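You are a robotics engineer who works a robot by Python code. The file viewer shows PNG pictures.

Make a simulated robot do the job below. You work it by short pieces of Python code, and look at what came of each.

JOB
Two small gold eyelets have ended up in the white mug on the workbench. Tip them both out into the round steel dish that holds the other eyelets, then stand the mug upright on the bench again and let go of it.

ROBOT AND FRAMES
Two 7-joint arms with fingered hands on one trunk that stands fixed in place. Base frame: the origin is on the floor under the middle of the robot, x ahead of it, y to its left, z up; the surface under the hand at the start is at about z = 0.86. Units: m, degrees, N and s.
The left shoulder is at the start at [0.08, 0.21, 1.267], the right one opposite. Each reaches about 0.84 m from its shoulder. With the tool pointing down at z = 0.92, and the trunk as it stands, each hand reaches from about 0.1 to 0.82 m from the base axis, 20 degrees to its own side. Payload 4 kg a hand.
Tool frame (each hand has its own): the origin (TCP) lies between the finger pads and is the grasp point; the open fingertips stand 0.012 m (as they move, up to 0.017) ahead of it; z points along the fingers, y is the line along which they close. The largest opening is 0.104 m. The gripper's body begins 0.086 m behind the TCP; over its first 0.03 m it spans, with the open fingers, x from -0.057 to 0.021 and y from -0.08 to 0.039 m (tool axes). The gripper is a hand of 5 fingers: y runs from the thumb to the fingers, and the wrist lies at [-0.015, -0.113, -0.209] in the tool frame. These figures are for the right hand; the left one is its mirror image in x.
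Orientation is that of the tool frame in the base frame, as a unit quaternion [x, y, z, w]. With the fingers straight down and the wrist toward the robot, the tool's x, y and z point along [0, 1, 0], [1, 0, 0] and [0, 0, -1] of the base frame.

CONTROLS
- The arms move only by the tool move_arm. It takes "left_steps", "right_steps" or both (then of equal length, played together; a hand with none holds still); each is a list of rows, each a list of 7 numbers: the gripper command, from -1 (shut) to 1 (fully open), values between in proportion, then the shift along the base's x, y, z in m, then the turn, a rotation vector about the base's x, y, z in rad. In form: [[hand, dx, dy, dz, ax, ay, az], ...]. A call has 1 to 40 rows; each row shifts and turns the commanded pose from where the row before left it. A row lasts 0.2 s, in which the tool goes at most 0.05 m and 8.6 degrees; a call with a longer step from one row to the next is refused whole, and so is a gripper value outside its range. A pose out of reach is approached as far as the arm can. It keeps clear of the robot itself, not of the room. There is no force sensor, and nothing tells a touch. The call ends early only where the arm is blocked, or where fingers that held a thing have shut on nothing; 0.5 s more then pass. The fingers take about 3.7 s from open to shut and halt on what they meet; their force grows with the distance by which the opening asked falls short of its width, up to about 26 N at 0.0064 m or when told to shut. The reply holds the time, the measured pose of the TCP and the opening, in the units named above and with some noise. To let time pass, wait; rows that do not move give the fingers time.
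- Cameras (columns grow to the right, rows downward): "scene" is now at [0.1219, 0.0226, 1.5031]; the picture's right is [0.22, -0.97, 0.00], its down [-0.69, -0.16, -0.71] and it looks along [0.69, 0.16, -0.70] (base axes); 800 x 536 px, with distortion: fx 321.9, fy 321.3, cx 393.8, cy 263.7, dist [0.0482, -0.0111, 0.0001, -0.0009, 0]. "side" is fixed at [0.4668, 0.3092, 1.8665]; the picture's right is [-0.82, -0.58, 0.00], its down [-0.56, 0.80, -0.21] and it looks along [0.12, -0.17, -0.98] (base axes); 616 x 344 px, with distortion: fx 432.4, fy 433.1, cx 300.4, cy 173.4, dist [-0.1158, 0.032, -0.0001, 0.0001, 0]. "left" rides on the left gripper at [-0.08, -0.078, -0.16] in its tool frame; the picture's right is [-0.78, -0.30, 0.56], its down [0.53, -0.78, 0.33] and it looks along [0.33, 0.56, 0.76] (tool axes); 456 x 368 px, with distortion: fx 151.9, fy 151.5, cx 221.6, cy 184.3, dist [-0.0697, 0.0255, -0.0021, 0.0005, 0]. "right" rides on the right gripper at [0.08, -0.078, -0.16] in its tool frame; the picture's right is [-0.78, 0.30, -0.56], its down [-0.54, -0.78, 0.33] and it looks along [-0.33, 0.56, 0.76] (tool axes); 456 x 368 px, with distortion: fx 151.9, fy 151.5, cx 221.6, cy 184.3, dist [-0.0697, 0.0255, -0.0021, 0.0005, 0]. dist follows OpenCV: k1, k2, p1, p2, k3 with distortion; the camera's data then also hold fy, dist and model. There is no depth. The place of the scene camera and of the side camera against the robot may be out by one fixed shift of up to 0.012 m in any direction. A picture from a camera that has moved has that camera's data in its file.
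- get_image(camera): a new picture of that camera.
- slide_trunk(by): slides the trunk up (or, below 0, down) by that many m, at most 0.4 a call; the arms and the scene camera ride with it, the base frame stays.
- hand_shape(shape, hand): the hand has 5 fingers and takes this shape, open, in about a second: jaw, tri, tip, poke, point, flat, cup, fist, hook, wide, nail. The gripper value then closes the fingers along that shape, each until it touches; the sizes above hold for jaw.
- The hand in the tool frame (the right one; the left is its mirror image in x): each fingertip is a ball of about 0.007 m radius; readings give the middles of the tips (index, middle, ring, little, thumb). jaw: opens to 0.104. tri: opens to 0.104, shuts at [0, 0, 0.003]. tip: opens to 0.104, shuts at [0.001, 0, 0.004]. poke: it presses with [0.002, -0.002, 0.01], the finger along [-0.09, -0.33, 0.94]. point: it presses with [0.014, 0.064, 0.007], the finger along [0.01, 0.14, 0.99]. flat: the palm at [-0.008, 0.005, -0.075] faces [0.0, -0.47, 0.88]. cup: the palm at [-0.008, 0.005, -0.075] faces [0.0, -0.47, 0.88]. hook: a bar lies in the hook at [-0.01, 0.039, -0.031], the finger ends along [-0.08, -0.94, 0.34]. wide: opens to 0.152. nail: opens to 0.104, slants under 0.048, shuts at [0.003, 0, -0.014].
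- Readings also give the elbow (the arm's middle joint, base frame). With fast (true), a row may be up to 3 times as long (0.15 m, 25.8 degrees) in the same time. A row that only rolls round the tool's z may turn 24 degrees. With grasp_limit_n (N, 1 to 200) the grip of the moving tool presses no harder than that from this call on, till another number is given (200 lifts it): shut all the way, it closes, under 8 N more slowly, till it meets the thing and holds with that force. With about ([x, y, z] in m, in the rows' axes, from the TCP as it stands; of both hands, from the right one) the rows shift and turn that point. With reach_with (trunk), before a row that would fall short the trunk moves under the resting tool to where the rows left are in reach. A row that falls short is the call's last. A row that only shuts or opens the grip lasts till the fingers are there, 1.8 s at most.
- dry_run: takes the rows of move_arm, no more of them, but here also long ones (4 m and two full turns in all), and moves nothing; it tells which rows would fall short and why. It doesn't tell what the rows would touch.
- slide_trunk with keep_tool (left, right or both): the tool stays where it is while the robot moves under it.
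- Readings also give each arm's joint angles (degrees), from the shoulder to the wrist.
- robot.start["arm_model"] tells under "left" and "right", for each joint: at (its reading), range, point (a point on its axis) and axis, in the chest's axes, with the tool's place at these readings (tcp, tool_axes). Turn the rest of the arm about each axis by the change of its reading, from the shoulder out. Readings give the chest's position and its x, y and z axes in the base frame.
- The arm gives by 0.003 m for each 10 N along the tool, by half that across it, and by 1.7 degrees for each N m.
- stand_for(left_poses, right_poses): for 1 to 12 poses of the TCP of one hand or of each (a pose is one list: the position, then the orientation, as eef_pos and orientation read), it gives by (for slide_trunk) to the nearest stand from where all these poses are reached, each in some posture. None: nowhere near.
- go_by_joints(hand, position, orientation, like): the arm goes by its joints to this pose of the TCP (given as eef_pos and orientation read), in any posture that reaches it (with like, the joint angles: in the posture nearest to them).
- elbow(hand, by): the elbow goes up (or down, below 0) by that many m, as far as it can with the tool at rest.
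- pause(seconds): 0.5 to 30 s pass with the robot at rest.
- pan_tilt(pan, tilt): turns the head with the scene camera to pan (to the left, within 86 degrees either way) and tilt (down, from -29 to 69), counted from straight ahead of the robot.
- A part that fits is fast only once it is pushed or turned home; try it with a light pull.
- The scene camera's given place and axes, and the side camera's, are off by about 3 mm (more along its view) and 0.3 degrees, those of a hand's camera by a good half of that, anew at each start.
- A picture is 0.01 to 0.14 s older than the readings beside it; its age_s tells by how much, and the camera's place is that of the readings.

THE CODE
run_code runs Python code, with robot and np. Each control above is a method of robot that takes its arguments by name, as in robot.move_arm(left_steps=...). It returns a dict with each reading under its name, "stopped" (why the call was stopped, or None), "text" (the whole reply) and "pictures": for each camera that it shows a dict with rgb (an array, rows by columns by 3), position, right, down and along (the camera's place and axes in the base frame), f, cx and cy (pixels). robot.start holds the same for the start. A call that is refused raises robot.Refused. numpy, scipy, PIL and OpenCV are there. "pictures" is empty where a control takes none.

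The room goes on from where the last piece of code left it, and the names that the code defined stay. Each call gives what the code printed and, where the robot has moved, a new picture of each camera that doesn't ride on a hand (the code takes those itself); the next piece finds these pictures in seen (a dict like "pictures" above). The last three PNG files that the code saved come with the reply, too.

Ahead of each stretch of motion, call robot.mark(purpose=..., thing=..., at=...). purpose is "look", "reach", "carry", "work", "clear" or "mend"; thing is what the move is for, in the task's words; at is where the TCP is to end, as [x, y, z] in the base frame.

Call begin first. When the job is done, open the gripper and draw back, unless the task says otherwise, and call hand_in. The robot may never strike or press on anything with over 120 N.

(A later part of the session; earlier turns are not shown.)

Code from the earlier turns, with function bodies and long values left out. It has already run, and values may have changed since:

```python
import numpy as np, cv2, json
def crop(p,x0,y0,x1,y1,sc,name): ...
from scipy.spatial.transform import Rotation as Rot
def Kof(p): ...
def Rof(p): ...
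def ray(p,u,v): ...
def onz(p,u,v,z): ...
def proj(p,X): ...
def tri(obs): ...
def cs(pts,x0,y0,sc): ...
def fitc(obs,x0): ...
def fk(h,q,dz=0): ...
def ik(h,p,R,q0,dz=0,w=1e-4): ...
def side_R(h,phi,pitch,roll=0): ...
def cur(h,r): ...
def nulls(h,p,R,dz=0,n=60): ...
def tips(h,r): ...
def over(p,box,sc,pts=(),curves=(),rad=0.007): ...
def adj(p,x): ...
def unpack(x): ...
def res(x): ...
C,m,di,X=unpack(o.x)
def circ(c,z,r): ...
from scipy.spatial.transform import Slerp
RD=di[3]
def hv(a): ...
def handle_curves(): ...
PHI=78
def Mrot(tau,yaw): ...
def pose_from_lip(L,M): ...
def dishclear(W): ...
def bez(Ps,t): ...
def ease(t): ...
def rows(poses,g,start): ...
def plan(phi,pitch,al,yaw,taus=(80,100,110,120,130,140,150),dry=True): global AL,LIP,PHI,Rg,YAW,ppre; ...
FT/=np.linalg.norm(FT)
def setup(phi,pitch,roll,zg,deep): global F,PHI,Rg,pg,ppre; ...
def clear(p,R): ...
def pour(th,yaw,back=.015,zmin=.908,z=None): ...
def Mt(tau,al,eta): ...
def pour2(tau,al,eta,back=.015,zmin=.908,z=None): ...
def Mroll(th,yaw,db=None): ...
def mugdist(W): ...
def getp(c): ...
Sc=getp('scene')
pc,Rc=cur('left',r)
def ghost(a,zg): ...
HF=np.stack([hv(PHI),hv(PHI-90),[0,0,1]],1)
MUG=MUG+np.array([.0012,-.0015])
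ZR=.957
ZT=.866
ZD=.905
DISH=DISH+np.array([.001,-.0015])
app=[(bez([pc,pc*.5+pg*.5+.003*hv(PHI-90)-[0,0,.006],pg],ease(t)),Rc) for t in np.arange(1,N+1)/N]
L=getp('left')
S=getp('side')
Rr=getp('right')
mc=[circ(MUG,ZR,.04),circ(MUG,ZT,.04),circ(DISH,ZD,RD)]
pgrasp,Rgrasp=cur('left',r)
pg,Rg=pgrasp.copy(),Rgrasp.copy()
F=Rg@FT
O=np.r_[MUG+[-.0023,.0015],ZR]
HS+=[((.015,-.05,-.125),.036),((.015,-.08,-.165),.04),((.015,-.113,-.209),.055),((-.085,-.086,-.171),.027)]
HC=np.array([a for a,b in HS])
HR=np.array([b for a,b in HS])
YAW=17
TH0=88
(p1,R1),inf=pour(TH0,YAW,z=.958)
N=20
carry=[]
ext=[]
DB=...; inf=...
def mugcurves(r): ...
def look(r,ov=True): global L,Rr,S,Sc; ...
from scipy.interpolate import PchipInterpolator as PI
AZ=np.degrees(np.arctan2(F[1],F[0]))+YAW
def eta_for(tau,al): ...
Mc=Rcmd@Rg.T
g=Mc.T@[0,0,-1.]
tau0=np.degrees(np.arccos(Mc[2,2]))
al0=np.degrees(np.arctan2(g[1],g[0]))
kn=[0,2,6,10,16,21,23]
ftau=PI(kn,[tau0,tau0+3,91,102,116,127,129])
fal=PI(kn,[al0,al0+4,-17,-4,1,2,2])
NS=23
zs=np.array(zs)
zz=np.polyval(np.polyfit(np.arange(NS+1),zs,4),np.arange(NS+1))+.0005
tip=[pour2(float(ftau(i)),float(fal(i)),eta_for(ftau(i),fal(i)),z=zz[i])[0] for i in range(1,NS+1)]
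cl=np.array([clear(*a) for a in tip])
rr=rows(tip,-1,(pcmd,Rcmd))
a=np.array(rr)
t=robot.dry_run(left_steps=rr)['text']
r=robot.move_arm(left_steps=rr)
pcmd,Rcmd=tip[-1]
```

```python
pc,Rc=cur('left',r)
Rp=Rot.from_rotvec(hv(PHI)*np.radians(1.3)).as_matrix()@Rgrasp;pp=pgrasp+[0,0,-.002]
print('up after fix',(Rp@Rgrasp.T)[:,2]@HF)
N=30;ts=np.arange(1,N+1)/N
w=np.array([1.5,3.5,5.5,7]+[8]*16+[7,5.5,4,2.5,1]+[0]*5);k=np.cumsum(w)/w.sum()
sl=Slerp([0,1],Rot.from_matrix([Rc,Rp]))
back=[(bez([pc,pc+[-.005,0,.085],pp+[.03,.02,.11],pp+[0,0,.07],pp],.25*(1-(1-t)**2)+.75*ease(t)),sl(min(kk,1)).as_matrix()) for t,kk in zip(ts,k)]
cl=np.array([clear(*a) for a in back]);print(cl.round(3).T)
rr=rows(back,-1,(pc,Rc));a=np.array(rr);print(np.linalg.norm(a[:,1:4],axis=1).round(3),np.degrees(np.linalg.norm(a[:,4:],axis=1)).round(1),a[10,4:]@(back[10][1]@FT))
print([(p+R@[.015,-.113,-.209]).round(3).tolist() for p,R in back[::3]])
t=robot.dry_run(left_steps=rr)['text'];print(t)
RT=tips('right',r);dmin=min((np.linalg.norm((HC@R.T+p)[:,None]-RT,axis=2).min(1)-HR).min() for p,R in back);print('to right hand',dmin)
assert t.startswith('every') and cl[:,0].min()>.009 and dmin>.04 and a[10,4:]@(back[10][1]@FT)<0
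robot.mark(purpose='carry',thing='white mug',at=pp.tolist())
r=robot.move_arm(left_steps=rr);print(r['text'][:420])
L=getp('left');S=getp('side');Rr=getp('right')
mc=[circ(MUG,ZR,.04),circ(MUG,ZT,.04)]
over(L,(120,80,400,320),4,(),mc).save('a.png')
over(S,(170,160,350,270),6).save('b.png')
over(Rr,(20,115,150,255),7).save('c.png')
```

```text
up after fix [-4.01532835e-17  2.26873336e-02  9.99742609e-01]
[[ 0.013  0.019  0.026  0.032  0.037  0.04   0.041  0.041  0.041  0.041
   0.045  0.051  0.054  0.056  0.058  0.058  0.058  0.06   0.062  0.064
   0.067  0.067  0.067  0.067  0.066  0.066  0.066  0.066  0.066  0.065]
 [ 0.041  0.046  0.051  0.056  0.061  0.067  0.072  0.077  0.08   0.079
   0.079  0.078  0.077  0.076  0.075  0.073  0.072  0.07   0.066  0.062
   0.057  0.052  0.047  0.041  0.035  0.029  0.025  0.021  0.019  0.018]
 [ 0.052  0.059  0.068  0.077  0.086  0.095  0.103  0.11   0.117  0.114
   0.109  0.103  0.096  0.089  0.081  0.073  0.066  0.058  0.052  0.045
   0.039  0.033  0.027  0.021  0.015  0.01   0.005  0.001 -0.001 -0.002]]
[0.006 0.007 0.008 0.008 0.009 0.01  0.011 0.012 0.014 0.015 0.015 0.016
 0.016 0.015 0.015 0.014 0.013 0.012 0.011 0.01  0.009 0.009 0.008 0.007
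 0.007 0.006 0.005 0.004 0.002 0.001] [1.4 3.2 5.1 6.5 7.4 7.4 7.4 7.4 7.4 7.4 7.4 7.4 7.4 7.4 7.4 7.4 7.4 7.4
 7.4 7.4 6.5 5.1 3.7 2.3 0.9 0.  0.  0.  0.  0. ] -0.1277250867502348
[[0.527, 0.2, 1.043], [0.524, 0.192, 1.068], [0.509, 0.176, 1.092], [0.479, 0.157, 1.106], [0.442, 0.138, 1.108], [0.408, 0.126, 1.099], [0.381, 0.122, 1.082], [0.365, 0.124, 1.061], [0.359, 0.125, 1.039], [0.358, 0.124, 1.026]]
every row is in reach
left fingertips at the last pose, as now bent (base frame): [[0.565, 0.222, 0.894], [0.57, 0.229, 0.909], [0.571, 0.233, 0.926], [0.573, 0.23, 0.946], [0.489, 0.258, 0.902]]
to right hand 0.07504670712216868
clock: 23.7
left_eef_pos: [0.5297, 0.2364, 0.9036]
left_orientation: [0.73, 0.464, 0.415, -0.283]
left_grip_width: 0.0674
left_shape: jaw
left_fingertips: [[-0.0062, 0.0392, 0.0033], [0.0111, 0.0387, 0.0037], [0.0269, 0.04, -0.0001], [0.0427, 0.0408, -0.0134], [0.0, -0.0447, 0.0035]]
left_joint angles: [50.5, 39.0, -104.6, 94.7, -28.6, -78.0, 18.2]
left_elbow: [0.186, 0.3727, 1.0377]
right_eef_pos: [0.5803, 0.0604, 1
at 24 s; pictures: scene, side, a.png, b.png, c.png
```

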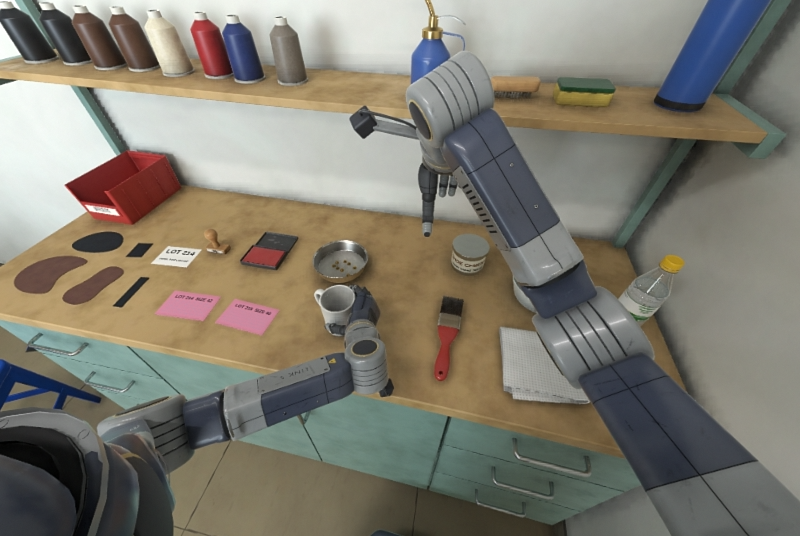

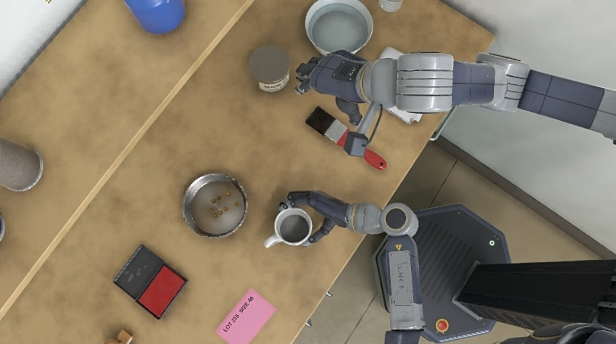

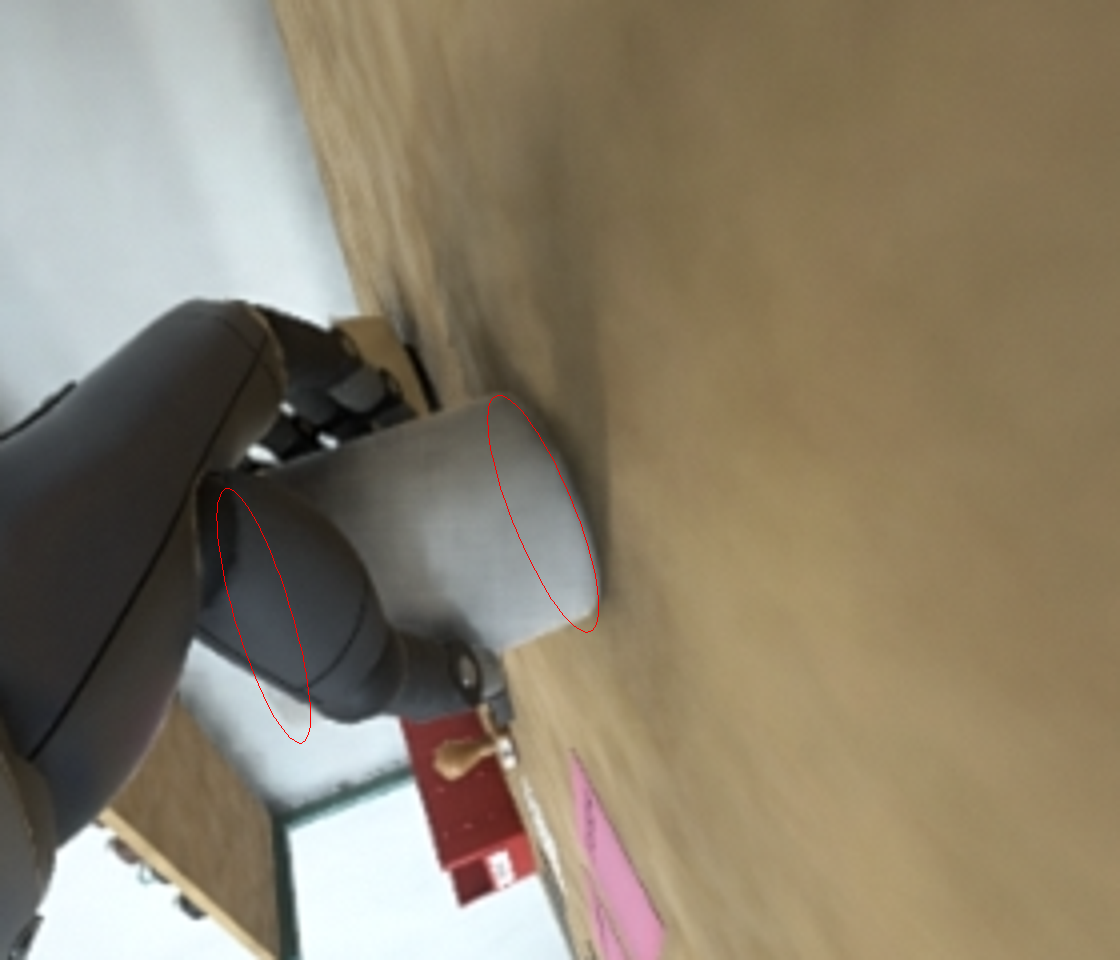

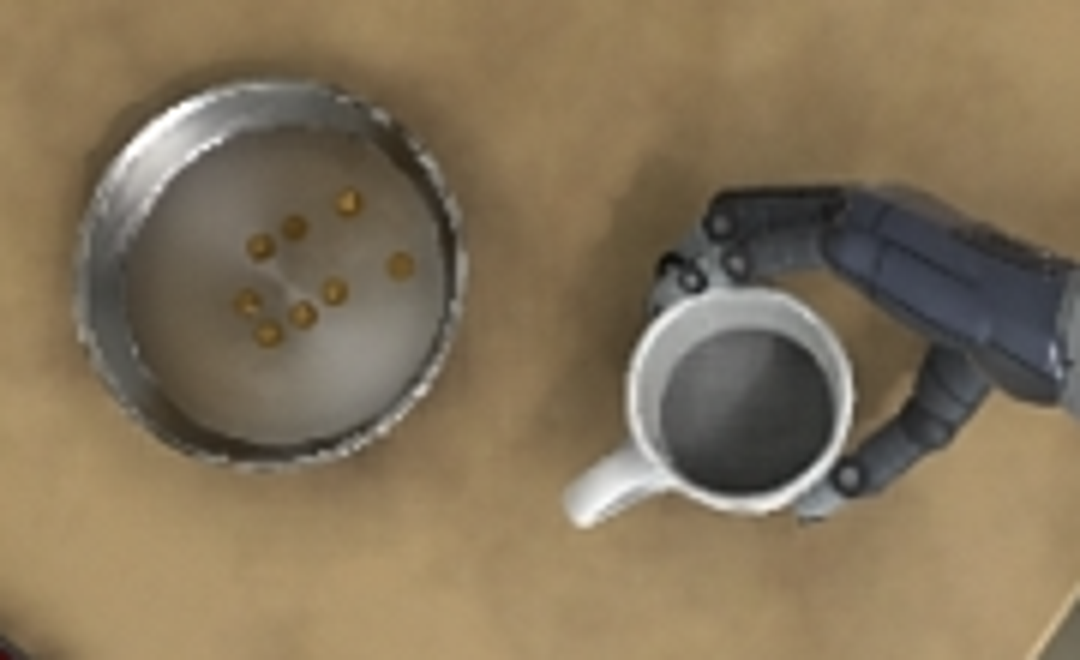

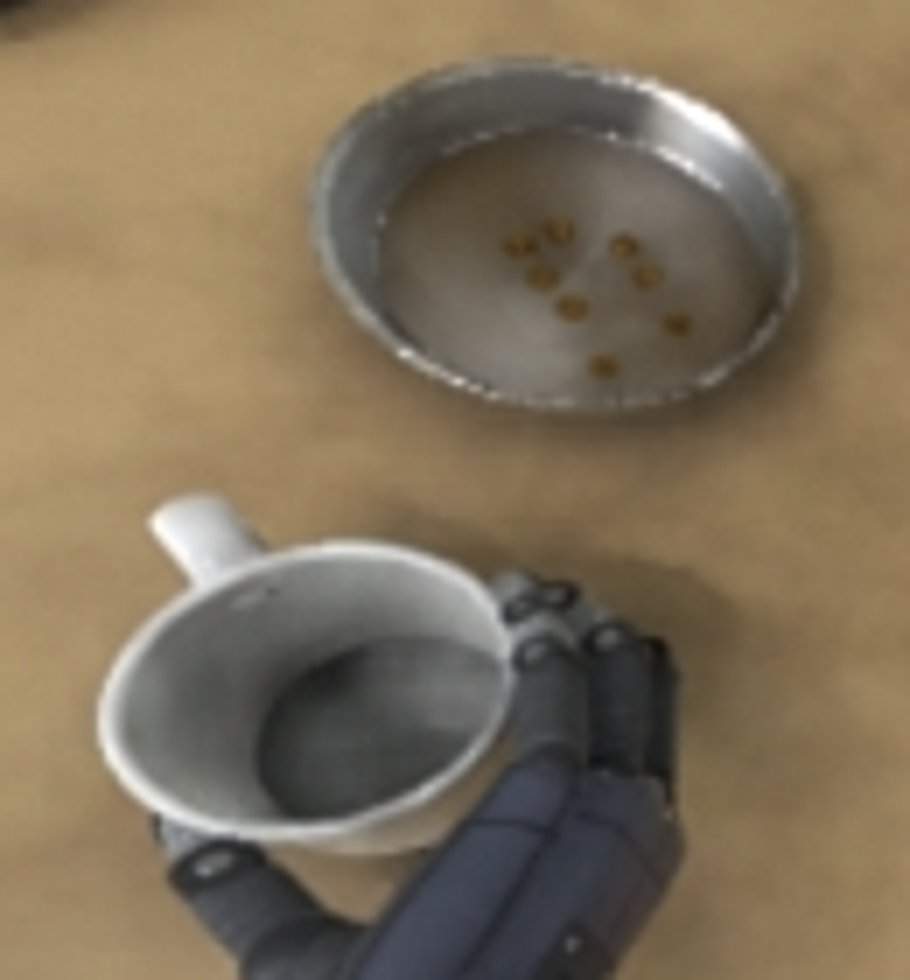

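```python
pc,Rc=cur('left',r);pe=pc-.095*hv(PHI)+[0,0,.095];N=8
out=[(bez([pc,pc-.06*hv(PHI)+[0,0,.035],pe],ease(t)),Rc) for t in np.arange(1,N+1)/N]
rr=[[1,0,0,0,0,0,0]]+rows(out,1,(pc,Rc))
t=robot.dry_run(left_steps=rr)['text'];print(t);assert t.startswith('every')
robot.mark(purpose='clear',thing='white mug',at=pe.tolist())
r=robot.move_arm(left_steps=rr);print(r['text'][:420])
L=getp('left');S=getp('side');Sc=getp('scene')
over(L,(140,80,420,320),4).save('a.png')
mc=[circ(m,m[2],m[3]),circ(di,di[2],di[3])]
over(S,(170,160,350,270),6,(),mc).save('b.png')
over(Sc,(290,225,400,345),8,(),mc).save('c.png')
```

```text
every row is in reach
left fingertips at the last pose, as now bent (base frame): [[0.527, 0.135, 0.989], [0.53, 0.142, 1.004], [0.534, 0.146, 1.02], [0.534, 0.142, 1.04], [0.451, 0.171, 0.997]]
clock: 27.5
left_eef_pos: [0.4912, 0.1486, 0.9984]
left_orientation: [0.731, 0.463, 0.413, -0.284]
left_grip_width: 0.098
left_shape: jaw
left_fingertips: [[-0.0065, 0.0571, 0.0029], [0.0109, 0.0589, 0.0041], [0.0268, 0.0588, 0.0005], [0.0433, 0.0575, -0.0188], [0.0003, -0.0603, 0.0005]]
left_joint angles: [26.6, 39.8, -88.4, 106.0, -26.4, -102.7, 8.7]
left_elbow: [0.2416, 0.3157, 1.0371]
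right_eef_pos: [0.5816, 0.06
at 28 s; pictures: scene, side, a.png, b.png, c.png
```

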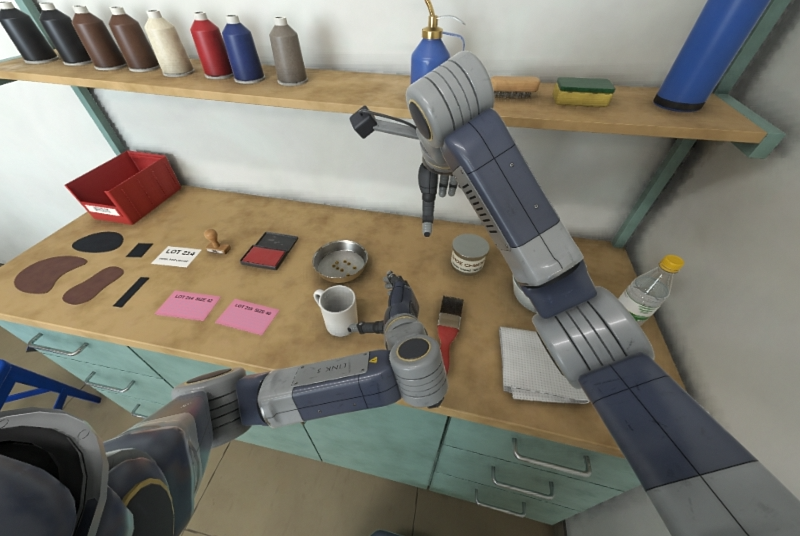

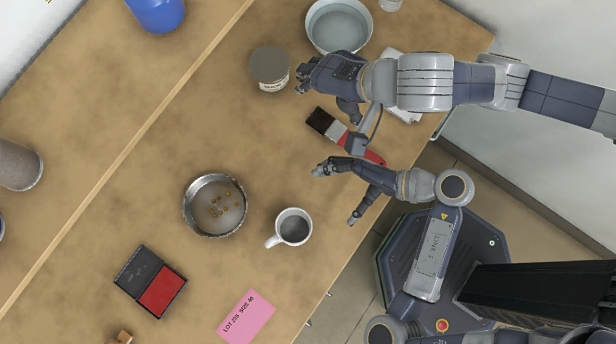

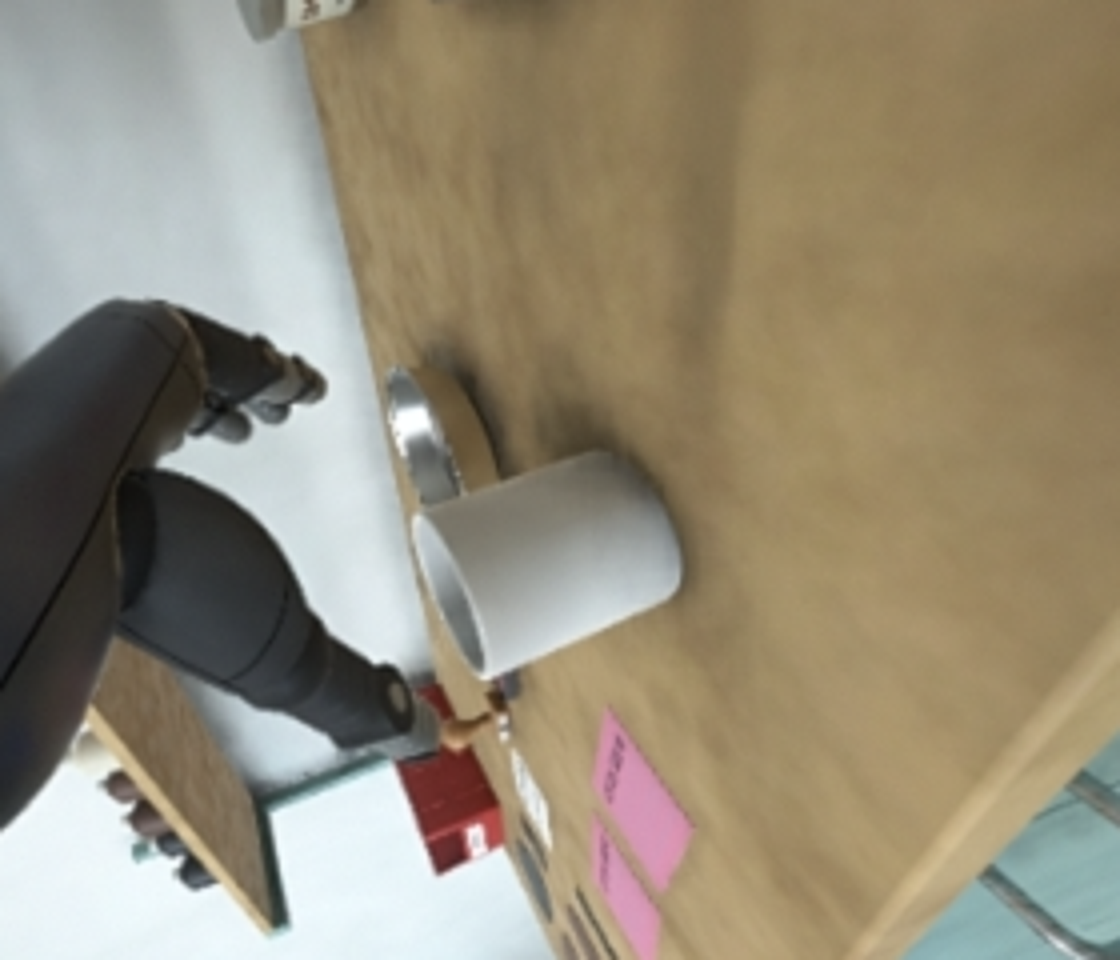

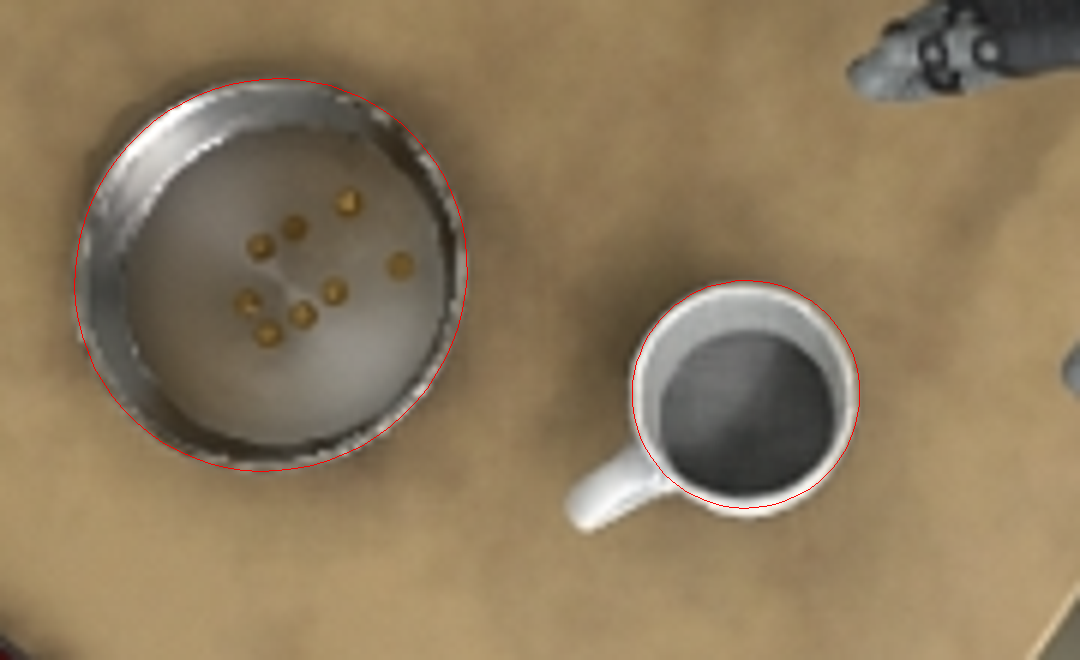

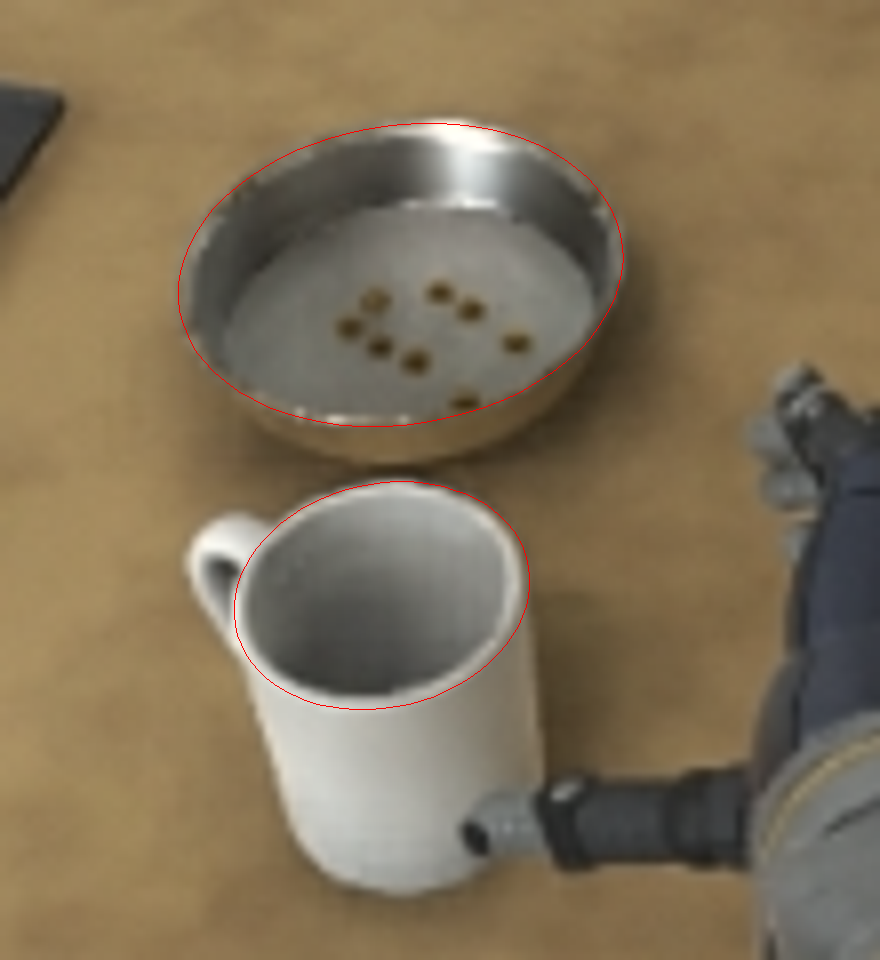

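Request:
hand_in()

```text
Handed in.
```

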